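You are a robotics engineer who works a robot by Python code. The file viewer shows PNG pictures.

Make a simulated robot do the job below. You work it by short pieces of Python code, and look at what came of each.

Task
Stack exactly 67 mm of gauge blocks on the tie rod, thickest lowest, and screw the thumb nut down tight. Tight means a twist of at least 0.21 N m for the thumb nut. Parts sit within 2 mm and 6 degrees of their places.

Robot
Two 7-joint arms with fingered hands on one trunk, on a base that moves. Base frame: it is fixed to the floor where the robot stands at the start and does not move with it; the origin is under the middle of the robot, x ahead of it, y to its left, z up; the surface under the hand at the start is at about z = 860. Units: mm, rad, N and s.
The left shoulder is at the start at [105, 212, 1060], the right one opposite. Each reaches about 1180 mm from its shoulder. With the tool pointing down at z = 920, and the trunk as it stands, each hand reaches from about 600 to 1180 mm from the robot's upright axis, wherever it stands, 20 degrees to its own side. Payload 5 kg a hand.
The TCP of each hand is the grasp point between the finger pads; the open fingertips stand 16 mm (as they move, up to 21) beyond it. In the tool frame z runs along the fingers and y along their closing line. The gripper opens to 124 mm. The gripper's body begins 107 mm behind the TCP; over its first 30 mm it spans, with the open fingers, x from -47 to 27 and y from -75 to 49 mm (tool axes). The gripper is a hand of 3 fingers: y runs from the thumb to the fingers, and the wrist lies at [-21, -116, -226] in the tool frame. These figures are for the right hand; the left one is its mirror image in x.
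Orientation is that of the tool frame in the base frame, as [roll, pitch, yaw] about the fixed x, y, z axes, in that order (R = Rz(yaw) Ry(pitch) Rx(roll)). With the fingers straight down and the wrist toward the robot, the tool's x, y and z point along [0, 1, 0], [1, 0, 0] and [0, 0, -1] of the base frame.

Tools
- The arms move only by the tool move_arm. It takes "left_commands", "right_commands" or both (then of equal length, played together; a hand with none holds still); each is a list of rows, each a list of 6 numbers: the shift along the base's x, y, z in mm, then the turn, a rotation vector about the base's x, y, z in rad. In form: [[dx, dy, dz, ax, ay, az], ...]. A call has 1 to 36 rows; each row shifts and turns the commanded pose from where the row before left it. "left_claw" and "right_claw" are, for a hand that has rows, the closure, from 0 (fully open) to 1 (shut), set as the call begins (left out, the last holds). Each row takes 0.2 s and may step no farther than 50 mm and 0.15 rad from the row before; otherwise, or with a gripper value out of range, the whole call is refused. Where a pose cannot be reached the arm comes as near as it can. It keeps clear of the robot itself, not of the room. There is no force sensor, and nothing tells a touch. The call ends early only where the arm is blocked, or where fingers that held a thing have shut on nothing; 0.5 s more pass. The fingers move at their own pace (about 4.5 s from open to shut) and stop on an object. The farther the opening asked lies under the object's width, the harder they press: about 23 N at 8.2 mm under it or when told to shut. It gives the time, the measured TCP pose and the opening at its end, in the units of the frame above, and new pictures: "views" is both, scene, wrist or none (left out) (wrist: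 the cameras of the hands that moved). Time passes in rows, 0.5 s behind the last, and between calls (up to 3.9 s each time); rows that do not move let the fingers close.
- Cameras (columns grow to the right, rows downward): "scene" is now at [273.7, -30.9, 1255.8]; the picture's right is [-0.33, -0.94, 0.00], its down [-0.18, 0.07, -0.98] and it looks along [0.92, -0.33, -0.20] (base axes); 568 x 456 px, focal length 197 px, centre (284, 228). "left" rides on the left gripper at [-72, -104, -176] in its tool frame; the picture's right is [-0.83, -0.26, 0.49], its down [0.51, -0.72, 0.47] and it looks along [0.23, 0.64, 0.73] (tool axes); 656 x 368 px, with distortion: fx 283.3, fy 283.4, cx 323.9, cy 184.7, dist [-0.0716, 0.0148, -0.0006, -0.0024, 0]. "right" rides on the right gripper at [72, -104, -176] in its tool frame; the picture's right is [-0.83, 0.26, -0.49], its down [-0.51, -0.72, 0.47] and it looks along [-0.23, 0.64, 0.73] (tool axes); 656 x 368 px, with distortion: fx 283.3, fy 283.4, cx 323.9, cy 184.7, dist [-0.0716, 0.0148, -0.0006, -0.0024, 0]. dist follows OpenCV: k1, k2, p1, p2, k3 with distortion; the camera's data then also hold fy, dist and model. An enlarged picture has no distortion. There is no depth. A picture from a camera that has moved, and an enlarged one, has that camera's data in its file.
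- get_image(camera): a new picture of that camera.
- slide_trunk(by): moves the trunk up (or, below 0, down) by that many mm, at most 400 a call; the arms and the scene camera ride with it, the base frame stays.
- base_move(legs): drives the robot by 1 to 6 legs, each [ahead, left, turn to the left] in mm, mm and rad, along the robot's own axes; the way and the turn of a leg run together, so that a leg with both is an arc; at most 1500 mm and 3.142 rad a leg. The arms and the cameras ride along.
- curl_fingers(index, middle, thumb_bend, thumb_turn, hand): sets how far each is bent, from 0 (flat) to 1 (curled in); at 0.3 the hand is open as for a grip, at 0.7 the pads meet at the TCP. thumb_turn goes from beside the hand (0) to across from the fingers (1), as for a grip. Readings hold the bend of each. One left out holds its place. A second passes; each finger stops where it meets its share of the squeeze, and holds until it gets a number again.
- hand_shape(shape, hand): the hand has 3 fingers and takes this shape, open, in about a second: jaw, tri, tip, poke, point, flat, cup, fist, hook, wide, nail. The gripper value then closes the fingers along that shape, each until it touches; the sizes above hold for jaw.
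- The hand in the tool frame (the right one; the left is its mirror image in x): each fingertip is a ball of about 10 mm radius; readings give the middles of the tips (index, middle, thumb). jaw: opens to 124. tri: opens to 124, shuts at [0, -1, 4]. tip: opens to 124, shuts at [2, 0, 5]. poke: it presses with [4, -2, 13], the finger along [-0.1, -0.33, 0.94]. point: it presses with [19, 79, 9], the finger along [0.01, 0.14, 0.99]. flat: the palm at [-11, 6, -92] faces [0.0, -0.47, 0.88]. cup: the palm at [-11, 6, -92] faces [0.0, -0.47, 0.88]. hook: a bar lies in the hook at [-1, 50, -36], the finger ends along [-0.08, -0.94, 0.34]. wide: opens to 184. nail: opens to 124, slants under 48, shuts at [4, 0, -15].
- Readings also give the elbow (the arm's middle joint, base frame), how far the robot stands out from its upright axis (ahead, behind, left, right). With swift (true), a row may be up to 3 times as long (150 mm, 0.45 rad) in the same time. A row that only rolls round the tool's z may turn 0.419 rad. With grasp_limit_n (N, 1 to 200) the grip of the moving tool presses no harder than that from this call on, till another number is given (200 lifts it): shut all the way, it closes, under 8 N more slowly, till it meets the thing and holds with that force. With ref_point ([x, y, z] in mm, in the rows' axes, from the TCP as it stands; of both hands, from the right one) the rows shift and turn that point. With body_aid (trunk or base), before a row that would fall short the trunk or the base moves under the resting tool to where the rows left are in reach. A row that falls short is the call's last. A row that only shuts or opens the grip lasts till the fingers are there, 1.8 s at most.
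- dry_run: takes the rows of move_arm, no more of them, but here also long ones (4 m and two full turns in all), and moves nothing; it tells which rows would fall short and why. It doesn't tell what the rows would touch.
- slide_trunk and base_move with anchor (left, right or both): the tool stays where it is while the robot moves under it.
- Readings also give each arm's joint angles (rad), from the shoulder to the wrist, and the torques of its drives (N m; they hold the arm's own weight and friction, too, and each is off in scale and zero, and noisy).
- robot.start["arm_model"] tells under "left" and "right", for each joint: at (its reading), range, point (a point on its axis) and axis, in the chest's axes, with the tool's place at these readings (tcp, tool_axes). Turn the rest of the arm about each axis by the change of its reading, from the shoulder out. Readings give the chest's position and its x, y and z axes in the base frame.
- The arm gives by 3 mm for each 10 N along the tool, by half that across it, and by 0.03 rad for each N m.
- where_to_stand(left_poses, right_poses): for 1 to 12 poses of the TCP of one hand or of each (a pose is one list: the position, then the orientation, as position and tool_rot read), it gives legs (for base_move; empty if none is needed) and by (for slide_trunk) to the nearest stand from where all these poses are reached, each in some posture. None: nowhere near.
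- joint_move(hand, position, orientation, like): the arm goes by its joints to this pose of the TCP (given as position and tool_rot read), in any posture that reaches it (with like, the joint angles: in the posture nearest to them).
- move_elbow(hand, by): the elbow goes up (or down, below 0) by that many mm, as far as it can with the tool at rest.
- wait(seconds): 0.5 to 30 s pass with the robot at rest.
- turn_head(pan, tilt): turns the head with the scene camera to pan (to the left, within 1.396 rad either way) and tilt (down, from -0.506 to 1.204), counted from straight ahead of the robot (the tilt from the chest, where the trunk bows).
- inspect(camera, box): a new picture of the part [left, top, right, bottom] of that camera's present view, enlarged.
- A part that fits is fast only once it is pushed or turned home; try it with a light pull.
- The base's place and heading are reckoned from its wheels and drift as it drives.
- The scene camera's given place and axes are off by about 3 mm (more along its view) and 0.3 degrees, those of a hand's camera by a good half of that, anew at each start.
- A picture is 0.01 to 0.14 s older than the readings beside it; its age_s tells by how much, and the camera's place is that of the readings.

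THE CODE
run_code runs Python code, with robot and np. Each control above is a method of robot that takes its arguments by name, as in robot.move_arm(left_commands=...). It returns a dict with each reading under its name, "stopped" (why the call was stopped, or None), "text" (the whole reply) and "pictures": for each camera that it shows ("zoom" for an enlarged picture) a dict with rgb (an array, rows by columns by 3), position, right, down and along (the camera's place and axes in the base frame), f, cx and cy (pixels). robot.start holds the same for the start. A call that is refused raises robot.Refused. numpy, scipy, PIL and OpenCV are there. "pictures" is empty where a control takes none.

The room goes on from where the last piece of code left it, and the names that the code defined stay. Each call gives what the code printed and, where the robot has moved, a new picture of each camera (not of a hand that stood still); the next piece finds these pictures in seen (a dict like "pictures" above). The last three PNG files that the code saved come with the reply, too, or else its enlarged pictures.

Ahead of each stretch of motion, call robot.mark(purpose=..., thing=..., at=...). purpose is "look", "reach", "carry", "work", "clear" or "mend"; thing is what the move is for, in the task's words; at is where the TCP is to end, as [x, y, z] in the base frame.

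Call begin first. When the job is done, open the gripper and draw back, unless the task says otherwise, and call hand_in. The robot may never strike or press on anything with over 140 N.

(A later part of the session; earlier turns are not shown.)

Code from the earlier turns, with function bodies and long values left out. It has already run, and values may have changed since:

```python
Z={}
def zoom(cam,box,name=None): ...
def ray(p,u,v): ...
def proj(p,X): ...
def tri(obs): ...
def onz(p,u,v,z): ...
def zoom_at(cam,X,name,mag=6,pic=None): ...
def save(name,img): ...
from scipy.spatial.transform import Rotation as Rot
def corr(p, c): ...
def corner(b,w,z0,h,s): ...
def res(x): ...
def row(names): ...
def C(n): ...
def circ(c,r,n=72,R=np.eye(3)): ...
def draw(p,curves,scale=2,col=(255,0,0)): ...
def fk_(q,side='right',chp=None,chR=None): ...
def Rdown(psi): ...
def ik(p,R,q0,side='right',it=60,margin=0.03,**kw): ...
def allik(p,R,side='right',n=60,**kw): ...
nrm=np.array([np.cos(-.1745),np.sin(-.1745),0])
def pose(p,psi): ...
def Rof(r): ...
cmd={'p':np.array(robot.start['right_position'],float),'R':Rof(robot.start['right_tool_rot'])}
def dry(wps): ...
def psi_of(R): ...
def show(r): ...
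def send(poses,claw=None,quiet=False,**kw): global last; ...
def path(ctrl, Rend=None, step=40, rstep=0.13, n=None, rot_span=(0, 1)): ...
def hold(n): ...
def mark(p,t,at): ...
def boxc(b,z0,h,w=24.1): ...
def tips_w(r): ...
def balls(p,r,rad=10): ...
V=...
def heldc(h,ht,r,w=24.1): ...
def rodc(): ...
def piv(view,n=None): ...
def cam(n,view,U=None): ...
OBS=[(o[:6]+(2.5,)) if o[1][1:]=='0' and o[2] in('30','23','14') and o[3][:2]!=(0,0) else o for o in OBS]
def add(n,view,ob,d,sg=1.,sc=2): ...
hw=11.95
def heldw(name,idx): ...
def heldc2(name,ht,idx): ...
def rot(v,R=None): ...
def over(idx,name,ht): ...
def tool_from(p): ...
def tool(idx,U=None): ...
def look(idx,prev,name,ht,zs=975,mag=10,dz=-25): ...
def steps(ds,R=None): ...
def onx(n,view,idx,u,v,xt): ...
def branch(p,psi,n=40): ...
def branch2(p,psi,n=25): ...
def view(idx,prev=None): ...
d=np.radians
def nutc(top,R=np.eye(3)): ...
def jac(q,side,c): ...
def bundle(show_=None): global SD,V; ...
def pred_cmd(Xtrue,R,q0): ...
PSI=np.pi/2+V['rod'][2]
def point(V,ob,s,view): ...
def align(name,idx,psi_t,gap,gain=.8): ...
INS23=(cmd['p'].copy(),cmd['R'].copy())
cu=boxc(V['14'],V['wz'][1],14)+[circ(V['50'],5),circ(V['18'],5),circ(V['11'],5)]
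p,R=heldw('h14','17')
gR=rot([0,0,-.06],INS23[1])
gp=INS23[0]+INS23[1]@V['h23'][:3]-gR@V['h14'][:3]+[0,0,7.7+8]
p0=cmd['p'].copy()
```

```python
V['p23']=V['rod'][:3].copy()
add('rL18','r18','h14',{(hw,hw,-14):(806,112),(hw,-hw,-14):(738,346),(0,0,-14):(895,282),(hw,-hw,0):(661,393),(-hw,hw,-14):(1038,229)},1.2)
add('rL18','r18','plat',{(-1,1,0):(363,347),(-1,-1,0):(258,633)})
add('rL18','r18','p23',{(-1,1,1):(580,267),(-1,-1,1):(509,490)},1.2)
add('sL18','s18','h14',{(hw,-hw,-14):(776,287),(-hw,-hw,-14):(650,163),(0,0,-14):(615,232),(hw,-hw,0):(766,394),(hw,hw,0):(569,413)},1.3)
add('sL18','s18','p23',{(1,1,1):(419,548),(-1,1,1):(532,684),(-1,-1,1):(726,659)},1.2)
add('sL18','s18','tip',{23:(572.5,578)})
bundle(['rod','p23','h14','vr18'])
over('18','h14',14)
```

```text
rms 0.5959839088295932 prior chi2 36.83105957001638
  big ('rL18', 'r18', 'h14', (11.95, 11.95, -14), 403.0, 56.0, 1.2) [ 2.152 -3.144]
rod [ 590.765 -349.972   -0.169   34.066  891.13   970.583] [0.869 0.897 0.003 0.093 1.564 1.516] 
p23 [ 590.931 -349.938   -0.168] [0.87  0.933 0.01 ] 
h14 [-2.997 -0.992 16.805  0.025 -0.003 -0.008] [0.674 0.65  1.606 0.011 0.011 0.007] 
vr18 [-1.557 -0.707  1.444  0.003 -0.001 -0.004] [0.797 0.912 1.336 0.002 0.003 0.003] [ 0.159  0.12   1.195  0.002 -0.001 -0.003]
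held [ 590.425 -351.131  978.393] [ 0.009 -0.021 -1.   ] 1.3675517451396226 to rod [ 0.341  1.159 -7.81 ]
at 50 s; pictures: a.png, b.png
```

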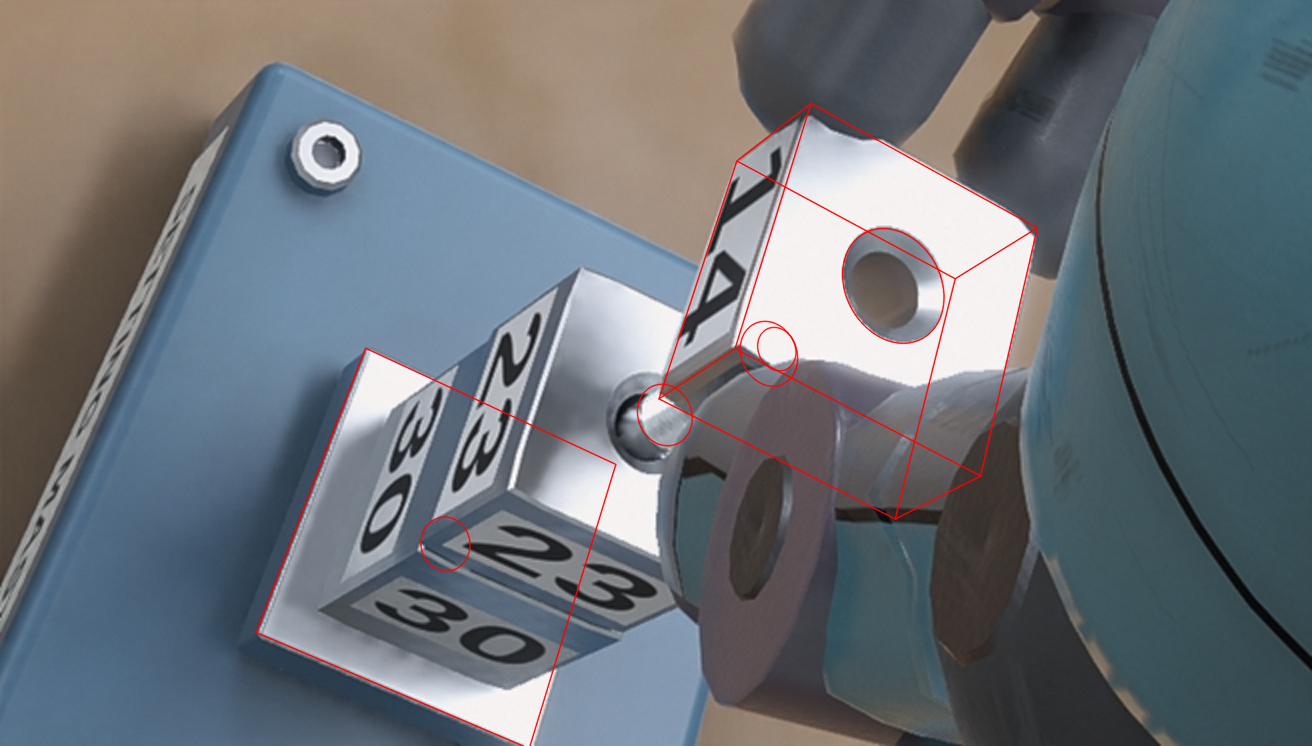

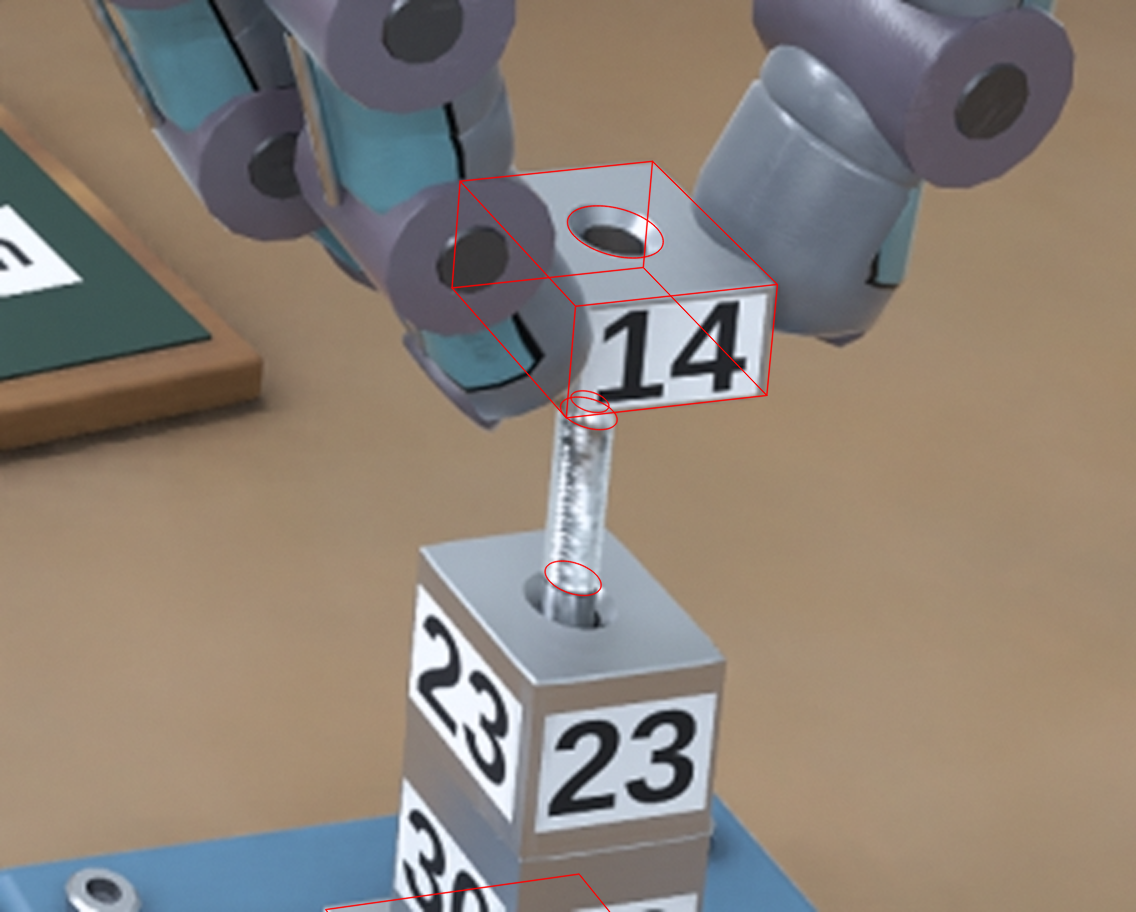

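```python
OBS=[o for o in OBS if not(o[0]=='rL18' and o[3]==(hw,hw,-14))]
bundle(['h14'])
gp,gR=align('h14','18',PSI+.002,2,gain=.7)
ps=path([gp+[0,0,3],gp],gR,n=3)
ps+=[(gp-[0,0,a],gR) for a in (1.5,3.5,6,9)]
r=send(ps)
look('19','18','h14',14,zs=965,dz=-10)
```

```text
rms 0.5633010797831886 prior chi2 34.366557452188125
h14 [-2.486 -1.212 15.79   0.014  0.013 -0.006] [0.684 0.652 1.621 0.011 0.011 0.007] 
align [ 0.511  0.764 -5.92 ] [ 0.005 -0.003  0.037]
t 51.4 stop None pos [589.0, -348.9, 978.3] err [-0.608 -0.554 -0.06 ] roterr [-0.002 -0.     0.004] psi 1.401
  open 21.0 bend [0.65, 0.65, 0.62, 1.0] tips [[8.2, 17.8, 4.7], [-16.3, 17.6, 4.1], [0.6, -20.5, 3.5]]
  q [2.281, 1.4, -1.306, 1.979, 2.168, -1.382, -0.78] tau [33.37, -0.45, 19.97, -4.06, 0.95, 0.43, 0.29] chest [89.7, 0.8, 1070.2]
tool by cam [ 588.844 -349.781  979.49 ] minus cmd [-0.765 -1.435  1.13 ]
held [ 589.938 -351.647  964.332] [-0.003  0.001 -1.   ] 1.4033249797728486 to rod [0.782 1.602 6.33 ]
at 51 s; pictures: scene, right, a.png, b.png
```

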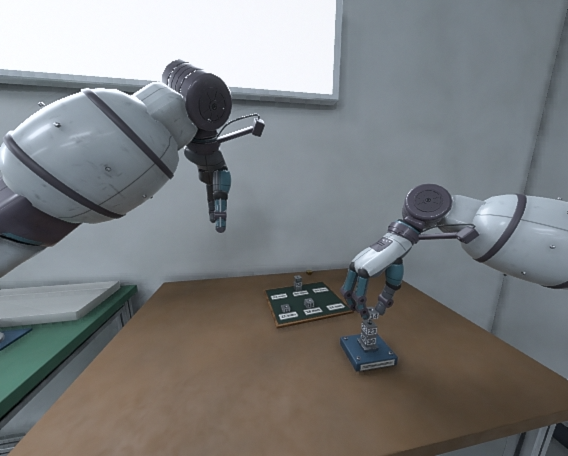

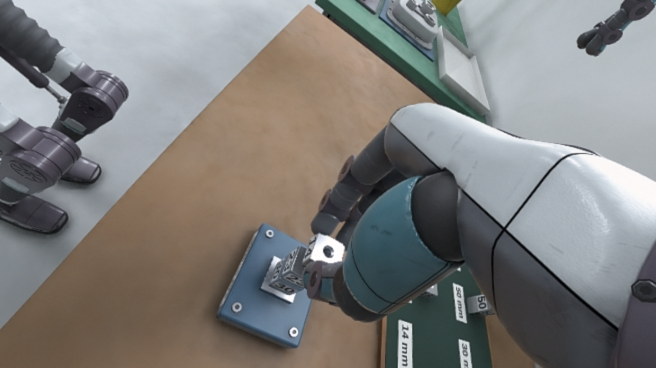

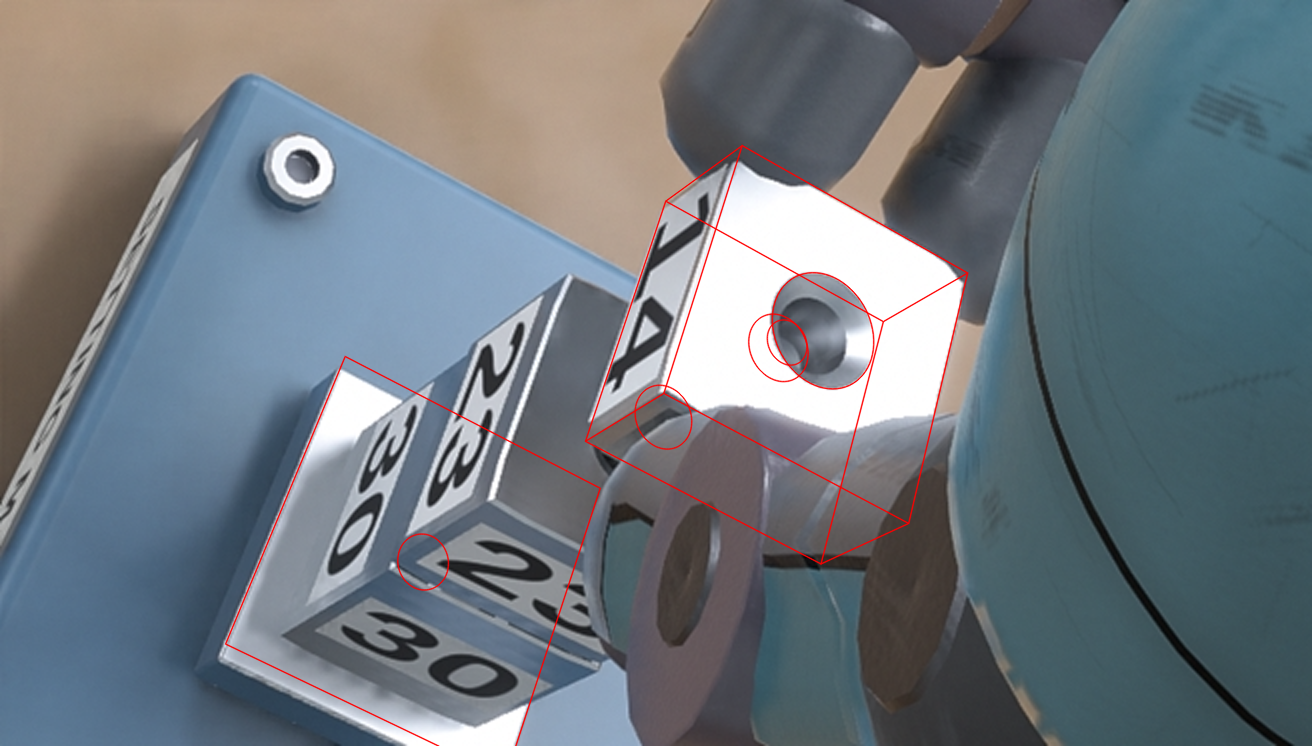

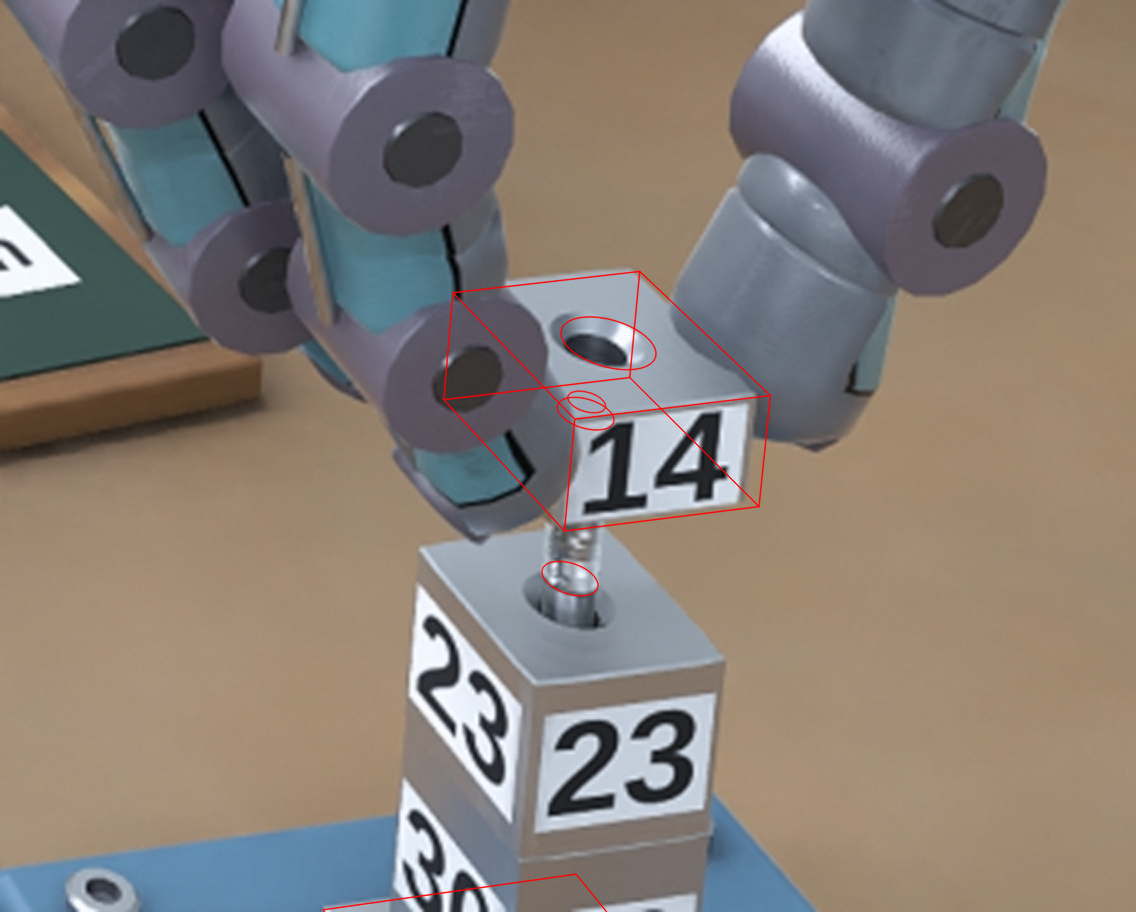

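```python
INS14=(cmd['p'].copy(),cmd['R'].copy())
r=send(steps([[0,0,-d] for d in [4,6,5.5,3,1.2]]))
look('20','18','h14',14,zs=950,mag=9,dz=0)
```

```text
t 52.8 stop None pos [589.2, -347.8, 960.5] err [-0.408  0.546  1.84 ] roterr [-0.002 -0.     0.004] psi 1.401
  open 21.0 bend [0.65, 0.65, 0.62, 1.0] tips [[8.2, 17.8, 4.7], [-15.8, 18.6, 4.1], [0.6, -20.5, 3.5]]
  q [2.25, 1.41, -1.312, 1.991, 2.154, -1.353, -0.799] tau [34.37, 1.25, 19.97, -2.87, 0.83, 0.46, 0.41] chest [89.7, 0.9, 1070.2]
tool by cam [ 589.106 -349.759  959.73 ] minus cmd [-0.502 -1.413  1.07 ]
held [ 590.195 -351.627  944.571] [-0.004  0.    -1.   ] 1.4040866443312492 to rod [ 0.524  1.582 26.091]
at 53 s; pictures: scene, right, a.png, b.png
```

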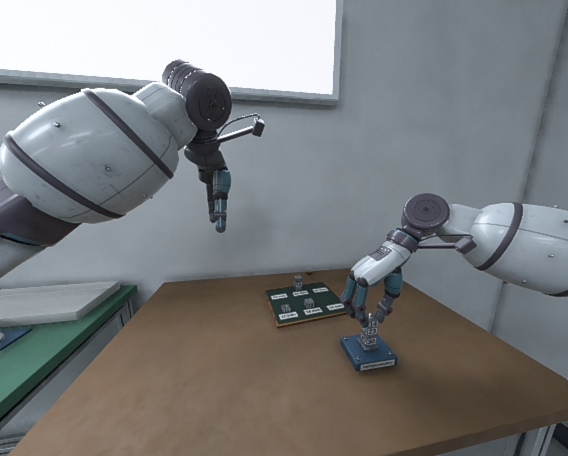

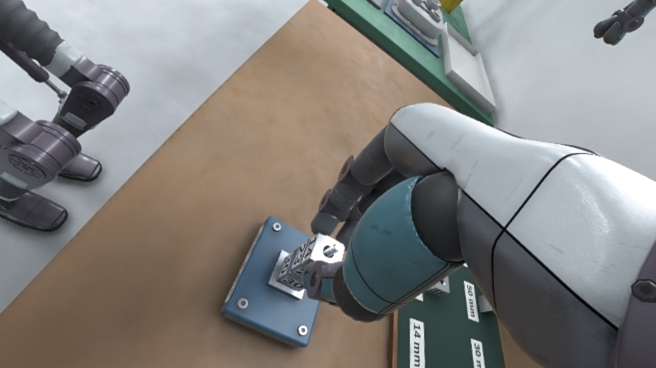

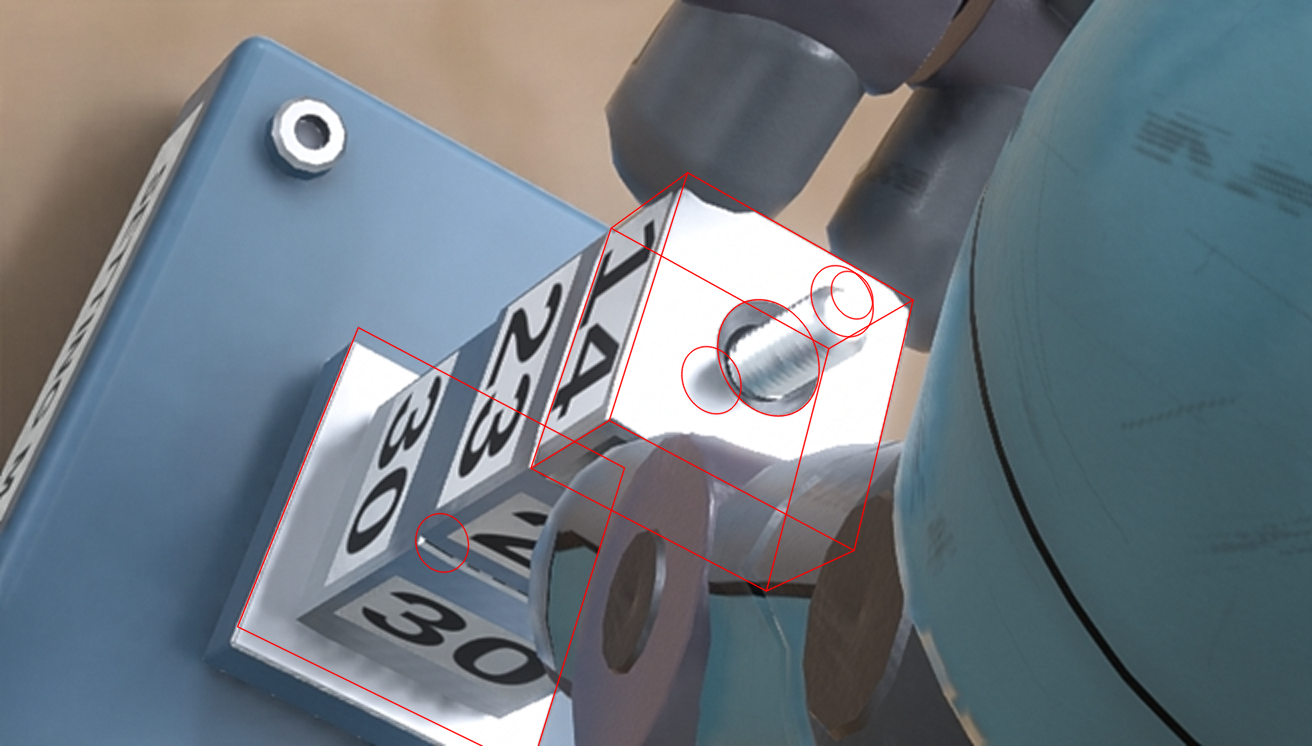

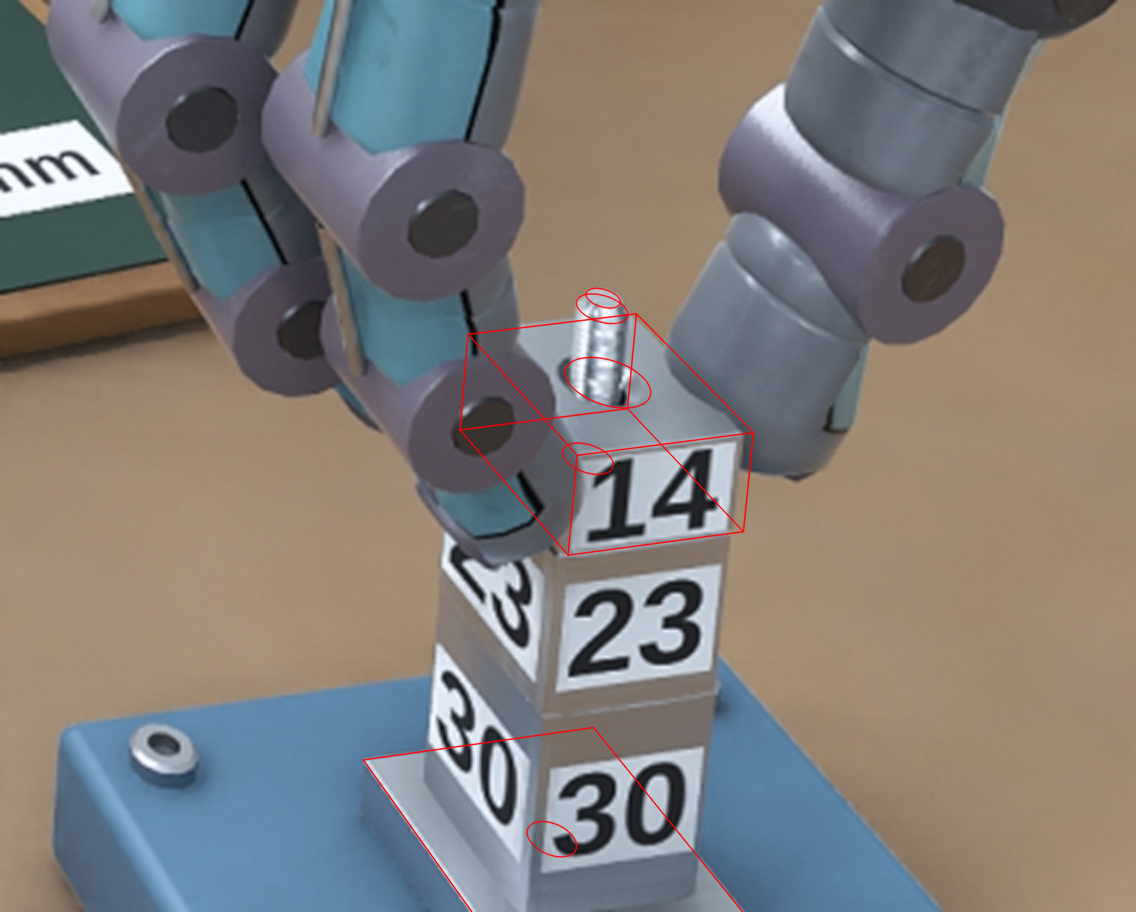

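```python
SEAT14=(cmd['p'].copy(),cmd['R'].copy())
mark('clear','14 mm gauge block',cmd['p']+[0,0,45])
r=send(hold(1),claw=0.66)
lean=d(5)
Rn=Rdown(d(-76))@Rot.from_rotvec([0,lean,0]).as_matrix();print(Rn[:,2])
gn,gR=pred_cmd(V['nut']-[0,0,4.5]-Rn@[-1.5,1,4],Rn,[2.35,.41,-1.8,.65,1.15,-1.57,1.6]);print(gn)
pre=gn-32*nrm+[0,0,45]
p0=cmd['p'].copy()
ps=steps([[0,0,8],[0,0,16]])
sv=dict(cmd);cmd['p']=ps[-1][0]
ps2=path([p0+[0,0,100],pre+[-130,10,90],pre],gR,step=35,rot_span=(.06,.97));cmd.update(sv)
ps=ps+ps2
t=dry(ps);print(len(ps),t)
if t.startswith('every'):
    mark('reach','thumb nut',gn)
    r=send(ps,claw=0.64)
    view('21','9')
    zoom_at('right',V['nut'],'rn21',mag=4);zoom_at('scene',V['nut']+[-20,0,25],'sn21',mag=9);zoom_at('left',V['nut']+[-20,0,25],'ln21',mag=5)
    for f,c,vw in zip('abc','rsl',['r21','s21','l0']):save(f,draw(cam(c+'n21',vw),nutc(V['nut'])))
```

```text
t 54.2 stop None pos [589.2, -347.8, 960.5] err [-0.408  0.546  1.84 ] roterr [-0.002 -0.     0.004] psi 1.401
  open 41.7 bend [0.57, 0.57, 0.57, 1.0] tips [[7.6, 30.1, 5.4], [-15.9, 30.4, 5.0], [-0.3, -31.4, 3.0]]
  q [2.25, 1.41, -1.312, 1.991, 2.154, -1.353, -0.799] tau [33.25, 1.32, 19.53, -3.36, 0.74, 0.46, 0.4] chest [89.6, 0.9, 1070.2]
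[ 0.085  0.021 -0.996]
pred True [ 2.366  0.519 -1.802  0.853  1.117 -1.513  1.704] [ 0.716 -0.692  2.645  0.001 -0.005 -0.002]
[1031.938 -416.695  877.447]
27 every row is in reach
right fingertips at the last pose, as now bent (base frame): [[1016.0, -438.0, 918.0], [993.0, -445.0, 916.0], [993.0, -380.0, 920.0]]
t 60.0 stop None pos [1001.0, -410.2, 923.5] err [0.576 0.939 1.053] roterr [-0.     0.     0.007] psi -1.318
  open 44.3 bend [0.55, 0.56, 0.55, 1.0] tips [[9.4, 32.0, 5.6], [-15.5, 31.9, 5.4], [0.2, -33.4, 3.7]]
  q [2.318, 0.604, -1.546, 1.019, 0.941, -1.689, 1.688] tau [73.33, 0.21, 16.36, -1.41, -1.87, 0.1, 0.32] chest [88.7, -0.3, 1072.2]
tool by cam [1001.483 -410.515  923.89 ] minus cmd [1.059 0.624 1.443]
at 60 s; pictures: scene, right, a.png, b.png, c.png
```

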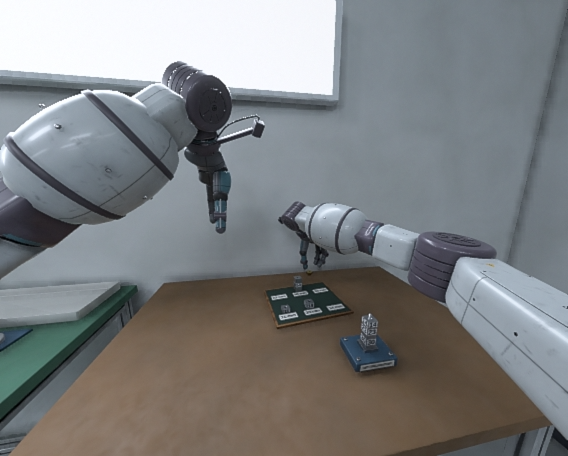

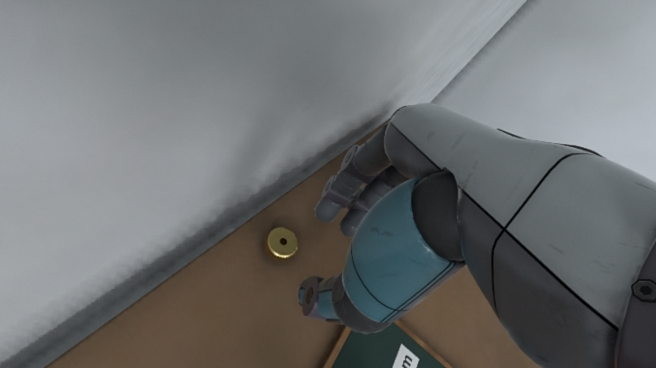

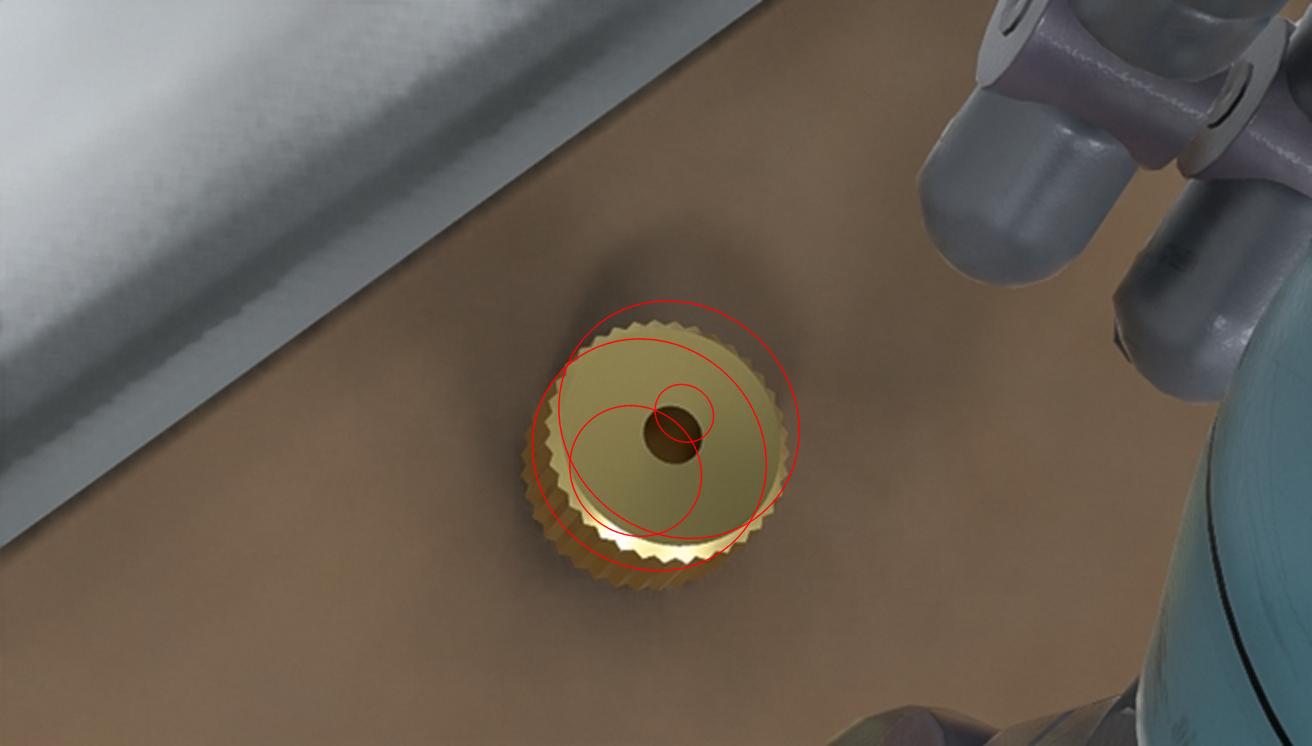

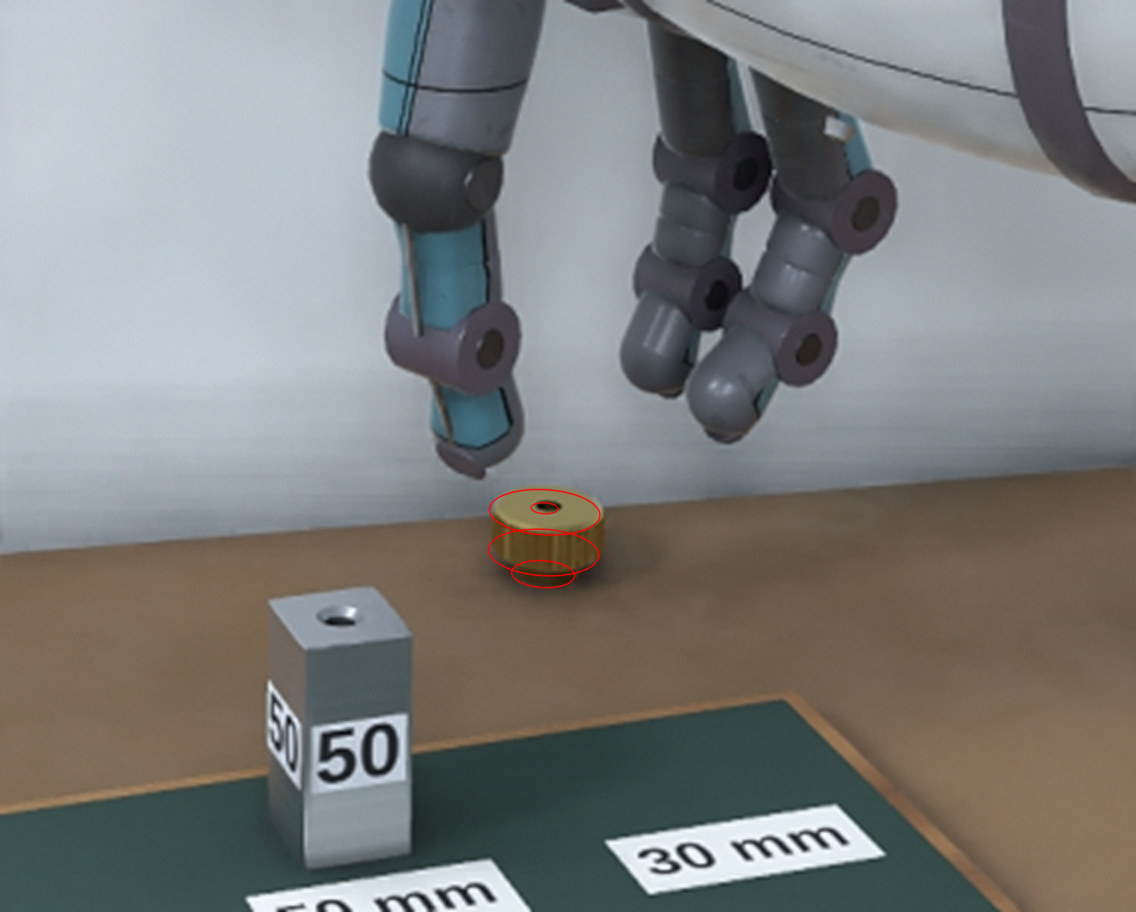

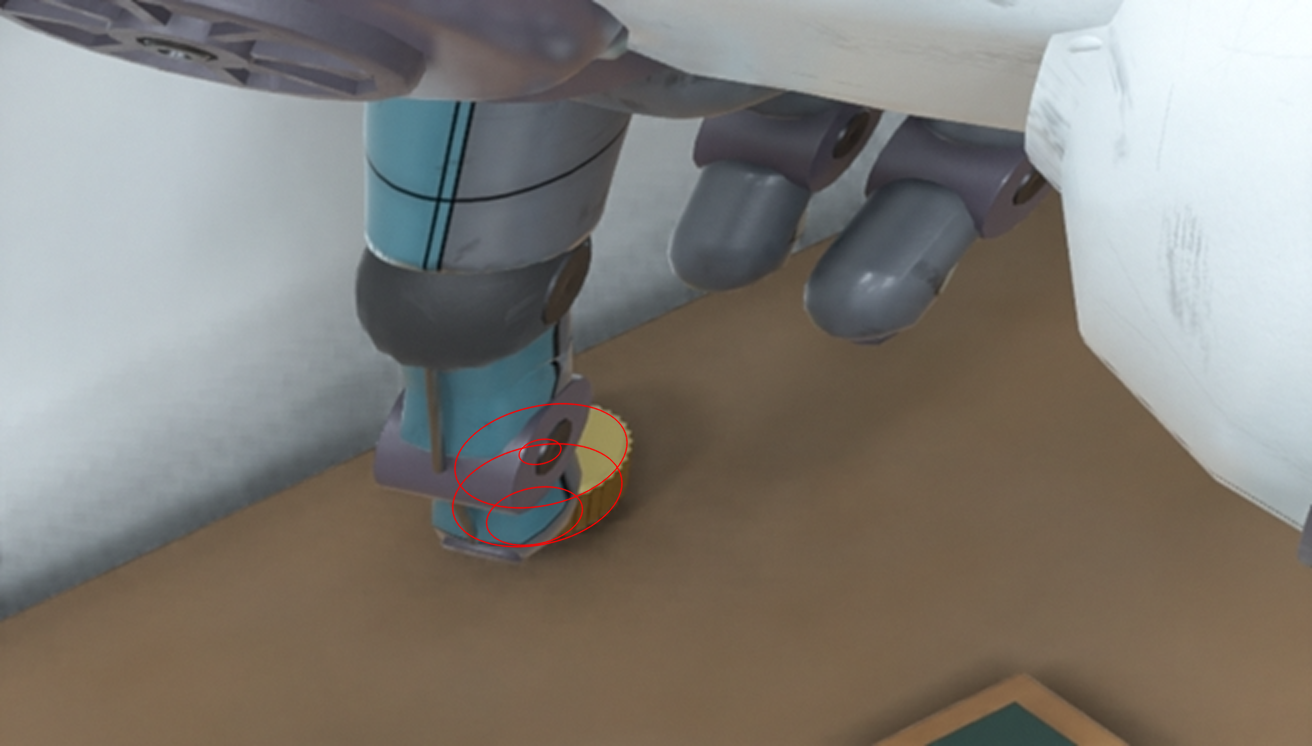

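```python
add('rn21','r21','nut',{None:(673,434.5)},.8);add('sn21','s21','nut',{None:(548,506)},.8)
for k,(a,b,c) in {'fi21':((1012,192),(656,357),(724,243)),'fm21':((1203,313),(723,397),(866,292))}.items():
    V[k]=tri([(cam('sn21','s21'),b[0]/2,b[1]/2),(cam('rn21','r21'),a[0]/2,a[1]/2)])[0]
    add('rn21','r21',k,{None:a},2);add('sn21','s21',k,{None:b},1.2)
bundle(['nut','vr21','wz'])
p,R=tool('21');print('nut top in tool',R.T@(V['nut']-p),R[:,2],[R.T@(V[k]-p) for k in('fi21','fm21')])
Z['rf21']=robot.get_image(camera='right')['pictures']['right'];q=cam('rf21','r21')
zt=V['nut'][2]-18
E=[onz(q,44,368,zt),onz(cam('rn21','r21'),0,274,zt),onz(cam('rn21','r21'),382,0,zt),onz(q,380,127,zt)]
print([(e,(e-V['nut'])@nrm) for e in E])
zoom('right',[420,0,560,105],'rcorner');save('a',Z['rcorner']['rgb'])
for uv in [(527,0),(432,101)]:
    o,dd=ray(q,*uv);t=(-1635-o[1])/dd[1];X=o+t*dd;print(X,(X-V['nut'])@nrm)
print('cam',(q['position']-V['nut'])@nrm)
```

```text
rms 0.5587320912950822 prior chi2 36.453454163897106
nut [1031.195 -418.342  880.534] [0.974 1.278 1.879] 
vr21 [ 1.306 -1.588  2.805 -0.    -0.005 -0.002] [1.005 1.363 1.871 0.003 0.003 0.003] [ 0.536 -0.823  2.614  0.    -0.005 -0.002]
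wz [ 23.662 871.267] [0.065 1.708] 
nut top in tool [21.84  12.975 48.284] [ 0.085  0.019 -0.996] [array([ 8.434, 33.569,  5.342]), array([-16.617,  32.628,   5.348])]
[(array([1095.941, -260.973,  862.534]), np.float64(36.44116486628331)), (array([1078.146, -369.9  ,  862.534]), np.float64(37.82806736882659)), (array([1058.279, -487.811,  862.534]), np.float64(38.733682139986094)), (array([1023.418, -683.464,  862.534]), np.float64(38.37065399833399))]
[  884.774 -1635.     1043.801] 67.03359379371413
[  886.615 -1635.      545.786] 68.84726282543879
cam -17.25548997351817
at 60 s; pictures: rcorner.png, a.png
```

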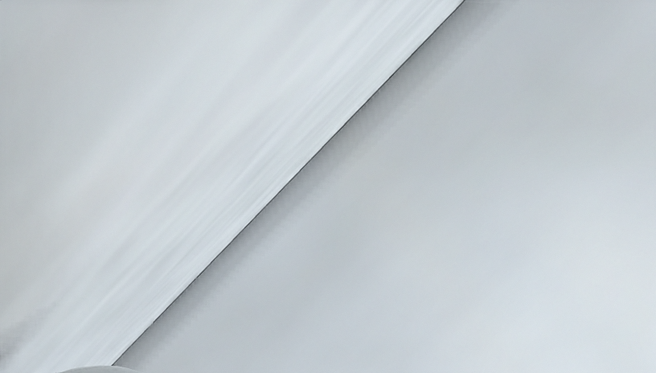

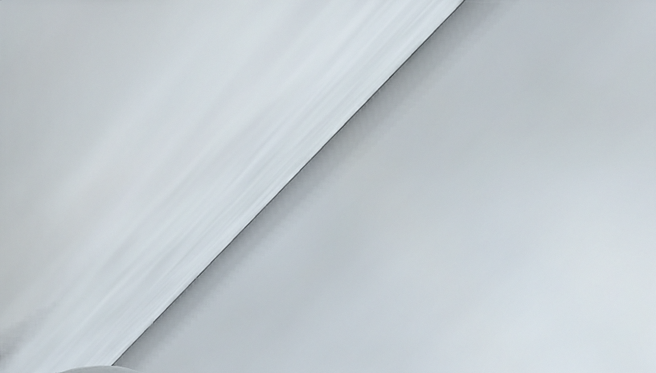

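```python
Rt=Rdown(d(-76))
dl=V['nut']-[0,0,18]-Rt@[-3.7,.8,17.2]-p;gR=Rt@R.T@cmd['R'];g=cmd['p']+dl;print(dl)
ps=path([g+[-6,1,42],g+[0,0,30],g],gR,step=13,rot_span=(0,.7))
t=dry(ps);print(t)
if t.startswith('every'):
    mark('reach','thumb nut',g)
    r=send(ps)
    view('22','21')
    zoom_at('right',V['nut'],'rn22',mag=3.5);zoom_at('scene',V['nut']+[0,0,0],'sn22',mag=14)
    for f,c,vw in zip('ab','rs',['r22','s22']):save(f,draw(cam(c+'n22',vw),nutc(V['nut'])))
```

```text
[ 31.802  -4.568 -46.961]
every row is in reach
right fingertips at the last pose, as now bent (base frame): [[1048.0, -444.0, 871.0], [1024.0, -450.0, 871.0], [1024.0, -383.0, 873.0]]
t 61.8 stop None pos [1030.5, -414.7, 876.3] err [-1.726  1.007  0.814] roterr [ 0.003 -0.002  0.004] psi -1.328
  open 44.4 bend [0.55, 0.56, 0.55, 1.0] tips [[9.4, 32.0, 5.6], [-15.5, 31.9, 5.4], [0.2, -33.4, 3.7]]
  q [2.267, 0.459, -1.548, 0.728, 0.923, -1.632, 1.555] tau [76.37, 2.09, 11.65, -0.88, -1.79, -0.02, 0.45] chest [89.0, -0.1, 1072.2]
tool by cam [1031.601 -415.574  877.721] minus cmd [-0.625  0.134  2.235]
at 62 s; pictures: scene, right, a.png, b.png
```

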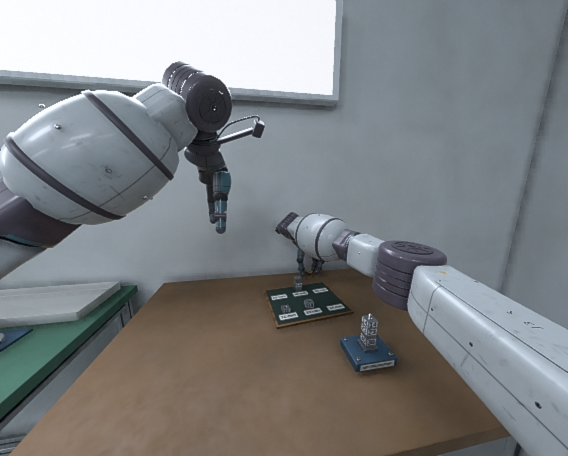

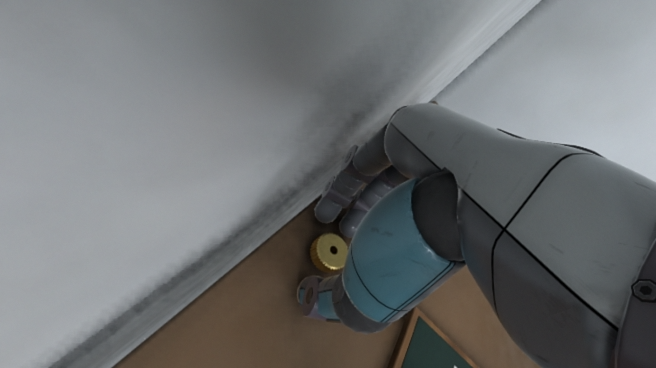

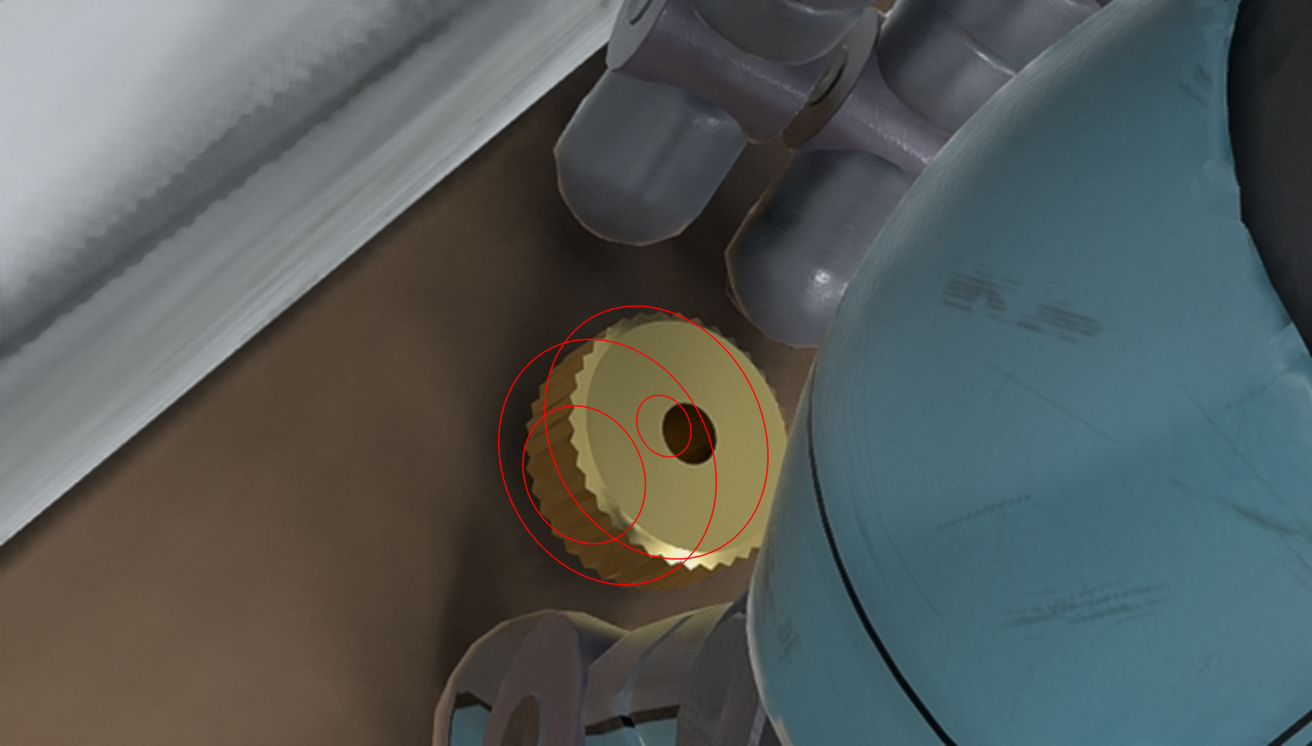

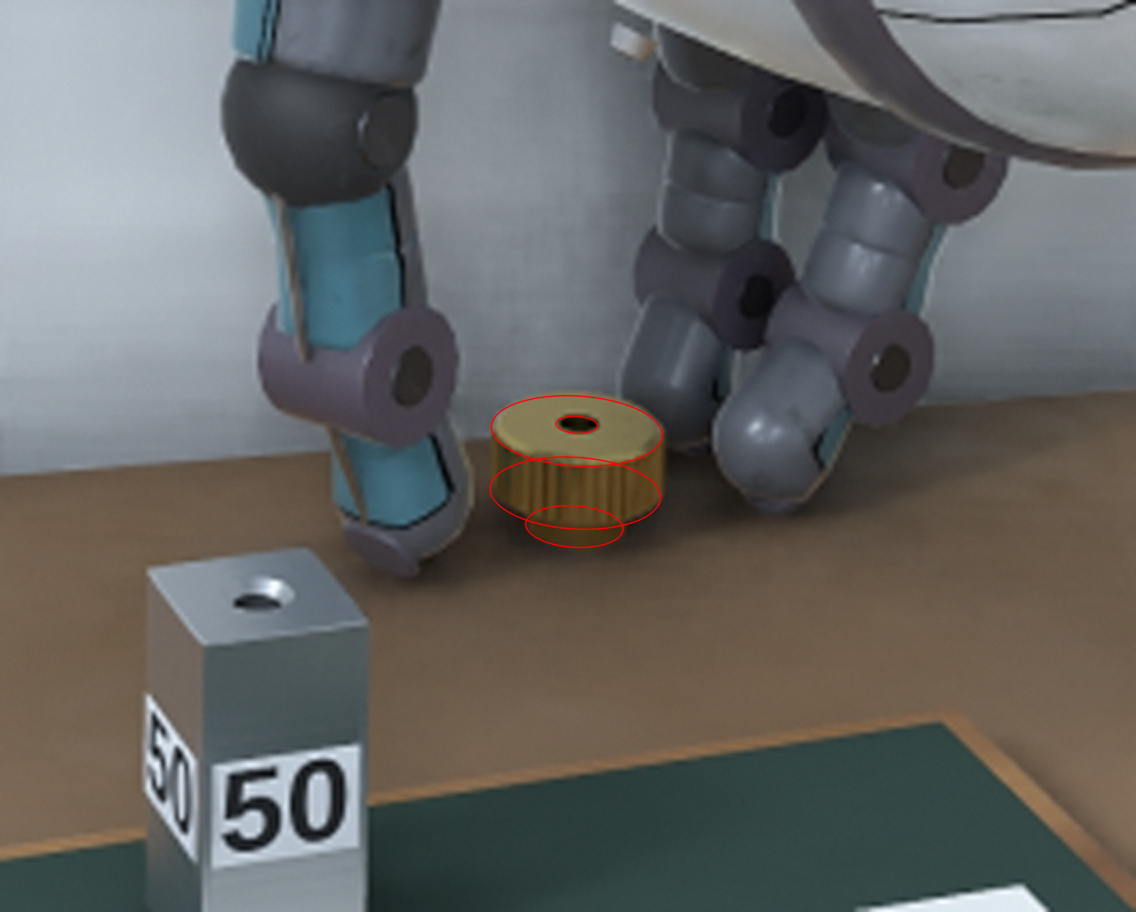

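```python
add('rn22','r22','nut',{None:(689.5,433.5)},.8);add('sn22','s22','nut',{None:(578,423.5)},.8)
for k,(a,b) in {'fi22':((638,162),(675,392)),'fm22':((806,266),(770,446))}.items():
    V[k]=tri([(cam('sn22','s22'),b[0]/2,b[1]/2),(cam('rn22','r22'),a[0]/2,a[1]/2)])[0]
    add('rn22','r22',k,{None:a},2);add('sn22','s22',k,{None:b},1.5)
bundle(['nut','vr22'])
p,R=tool('22');print('nut top in tool',R.T@(V['nut']-p),R[:,2],[R.T@(V[k]-p) for k in('fi22','fm22')])
```

```text
rms 0.5568151186096487 prior chi2 38.21005290714243
  big ('r23', 'r0', '23', (1, -1, 0), 393, 263, 2.5) [-0.829  2.738]
nut [1030.199 -417.792  881.141] [0.852 1.237 1.858] 
vr22 [ 2.547 -0.69   1.643  0.001 -0.005 -0.002] [0.966 1.402 1.903 0.003 0.003 0.003] [ 0.654 -0.686  2.449  0.001 -0.005 -0.002]
nut top in tool [-4.197  0.529 -1.789] [ 0.002  0.004 -1.   ] [array([ 8.628, 33.53 ,  5.135]), array([-16.318,  32.593,   5.211])]
at 62 s; pictures: none, as the robot has not moved
```

```python
r=send(hold(1),claw=1.0,grasp_limit_n=12)
view('23','22')
zoom_at('right',V['nut'],'rn23',mag=4.5);zoom_at('scene',V['nut']+[0,0,0],'sn23',mag=14)
for f,c,vw in zip('ab','rs',['r23','s22']):save(f,draw(cam(c+'n23',vw),nutc(V['nut'])))
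```

```text
t 63.7 stop None pos [1030.2, -414.4, 876.3] err [-2.026  1.307  0.814] roterr [ 0.003 -0.002  0.004] psi -1.328
  open 19.6 bend [0.65, 0.65, 0.62, 1.0] tips [[8.9, 17.2, 4.9], [-16.3, 17.9, 5.2], [-0.1, -22.5, 2.9]]
  q [2.267, 0.459, -1.548, 0.73, 0.923, -1.632, 1.557] tau [76.57, 1.08, 12.13, -1.21, -1.68, -0.01, 0.23] chest [88.8, 0.0, 1072.2]
tool by cam [1031.343 -415.288  877.72 ] minus cmd [-0.884  0.419  2.234]
at 64 s; pictures: scene, right, a.png, b.png
```

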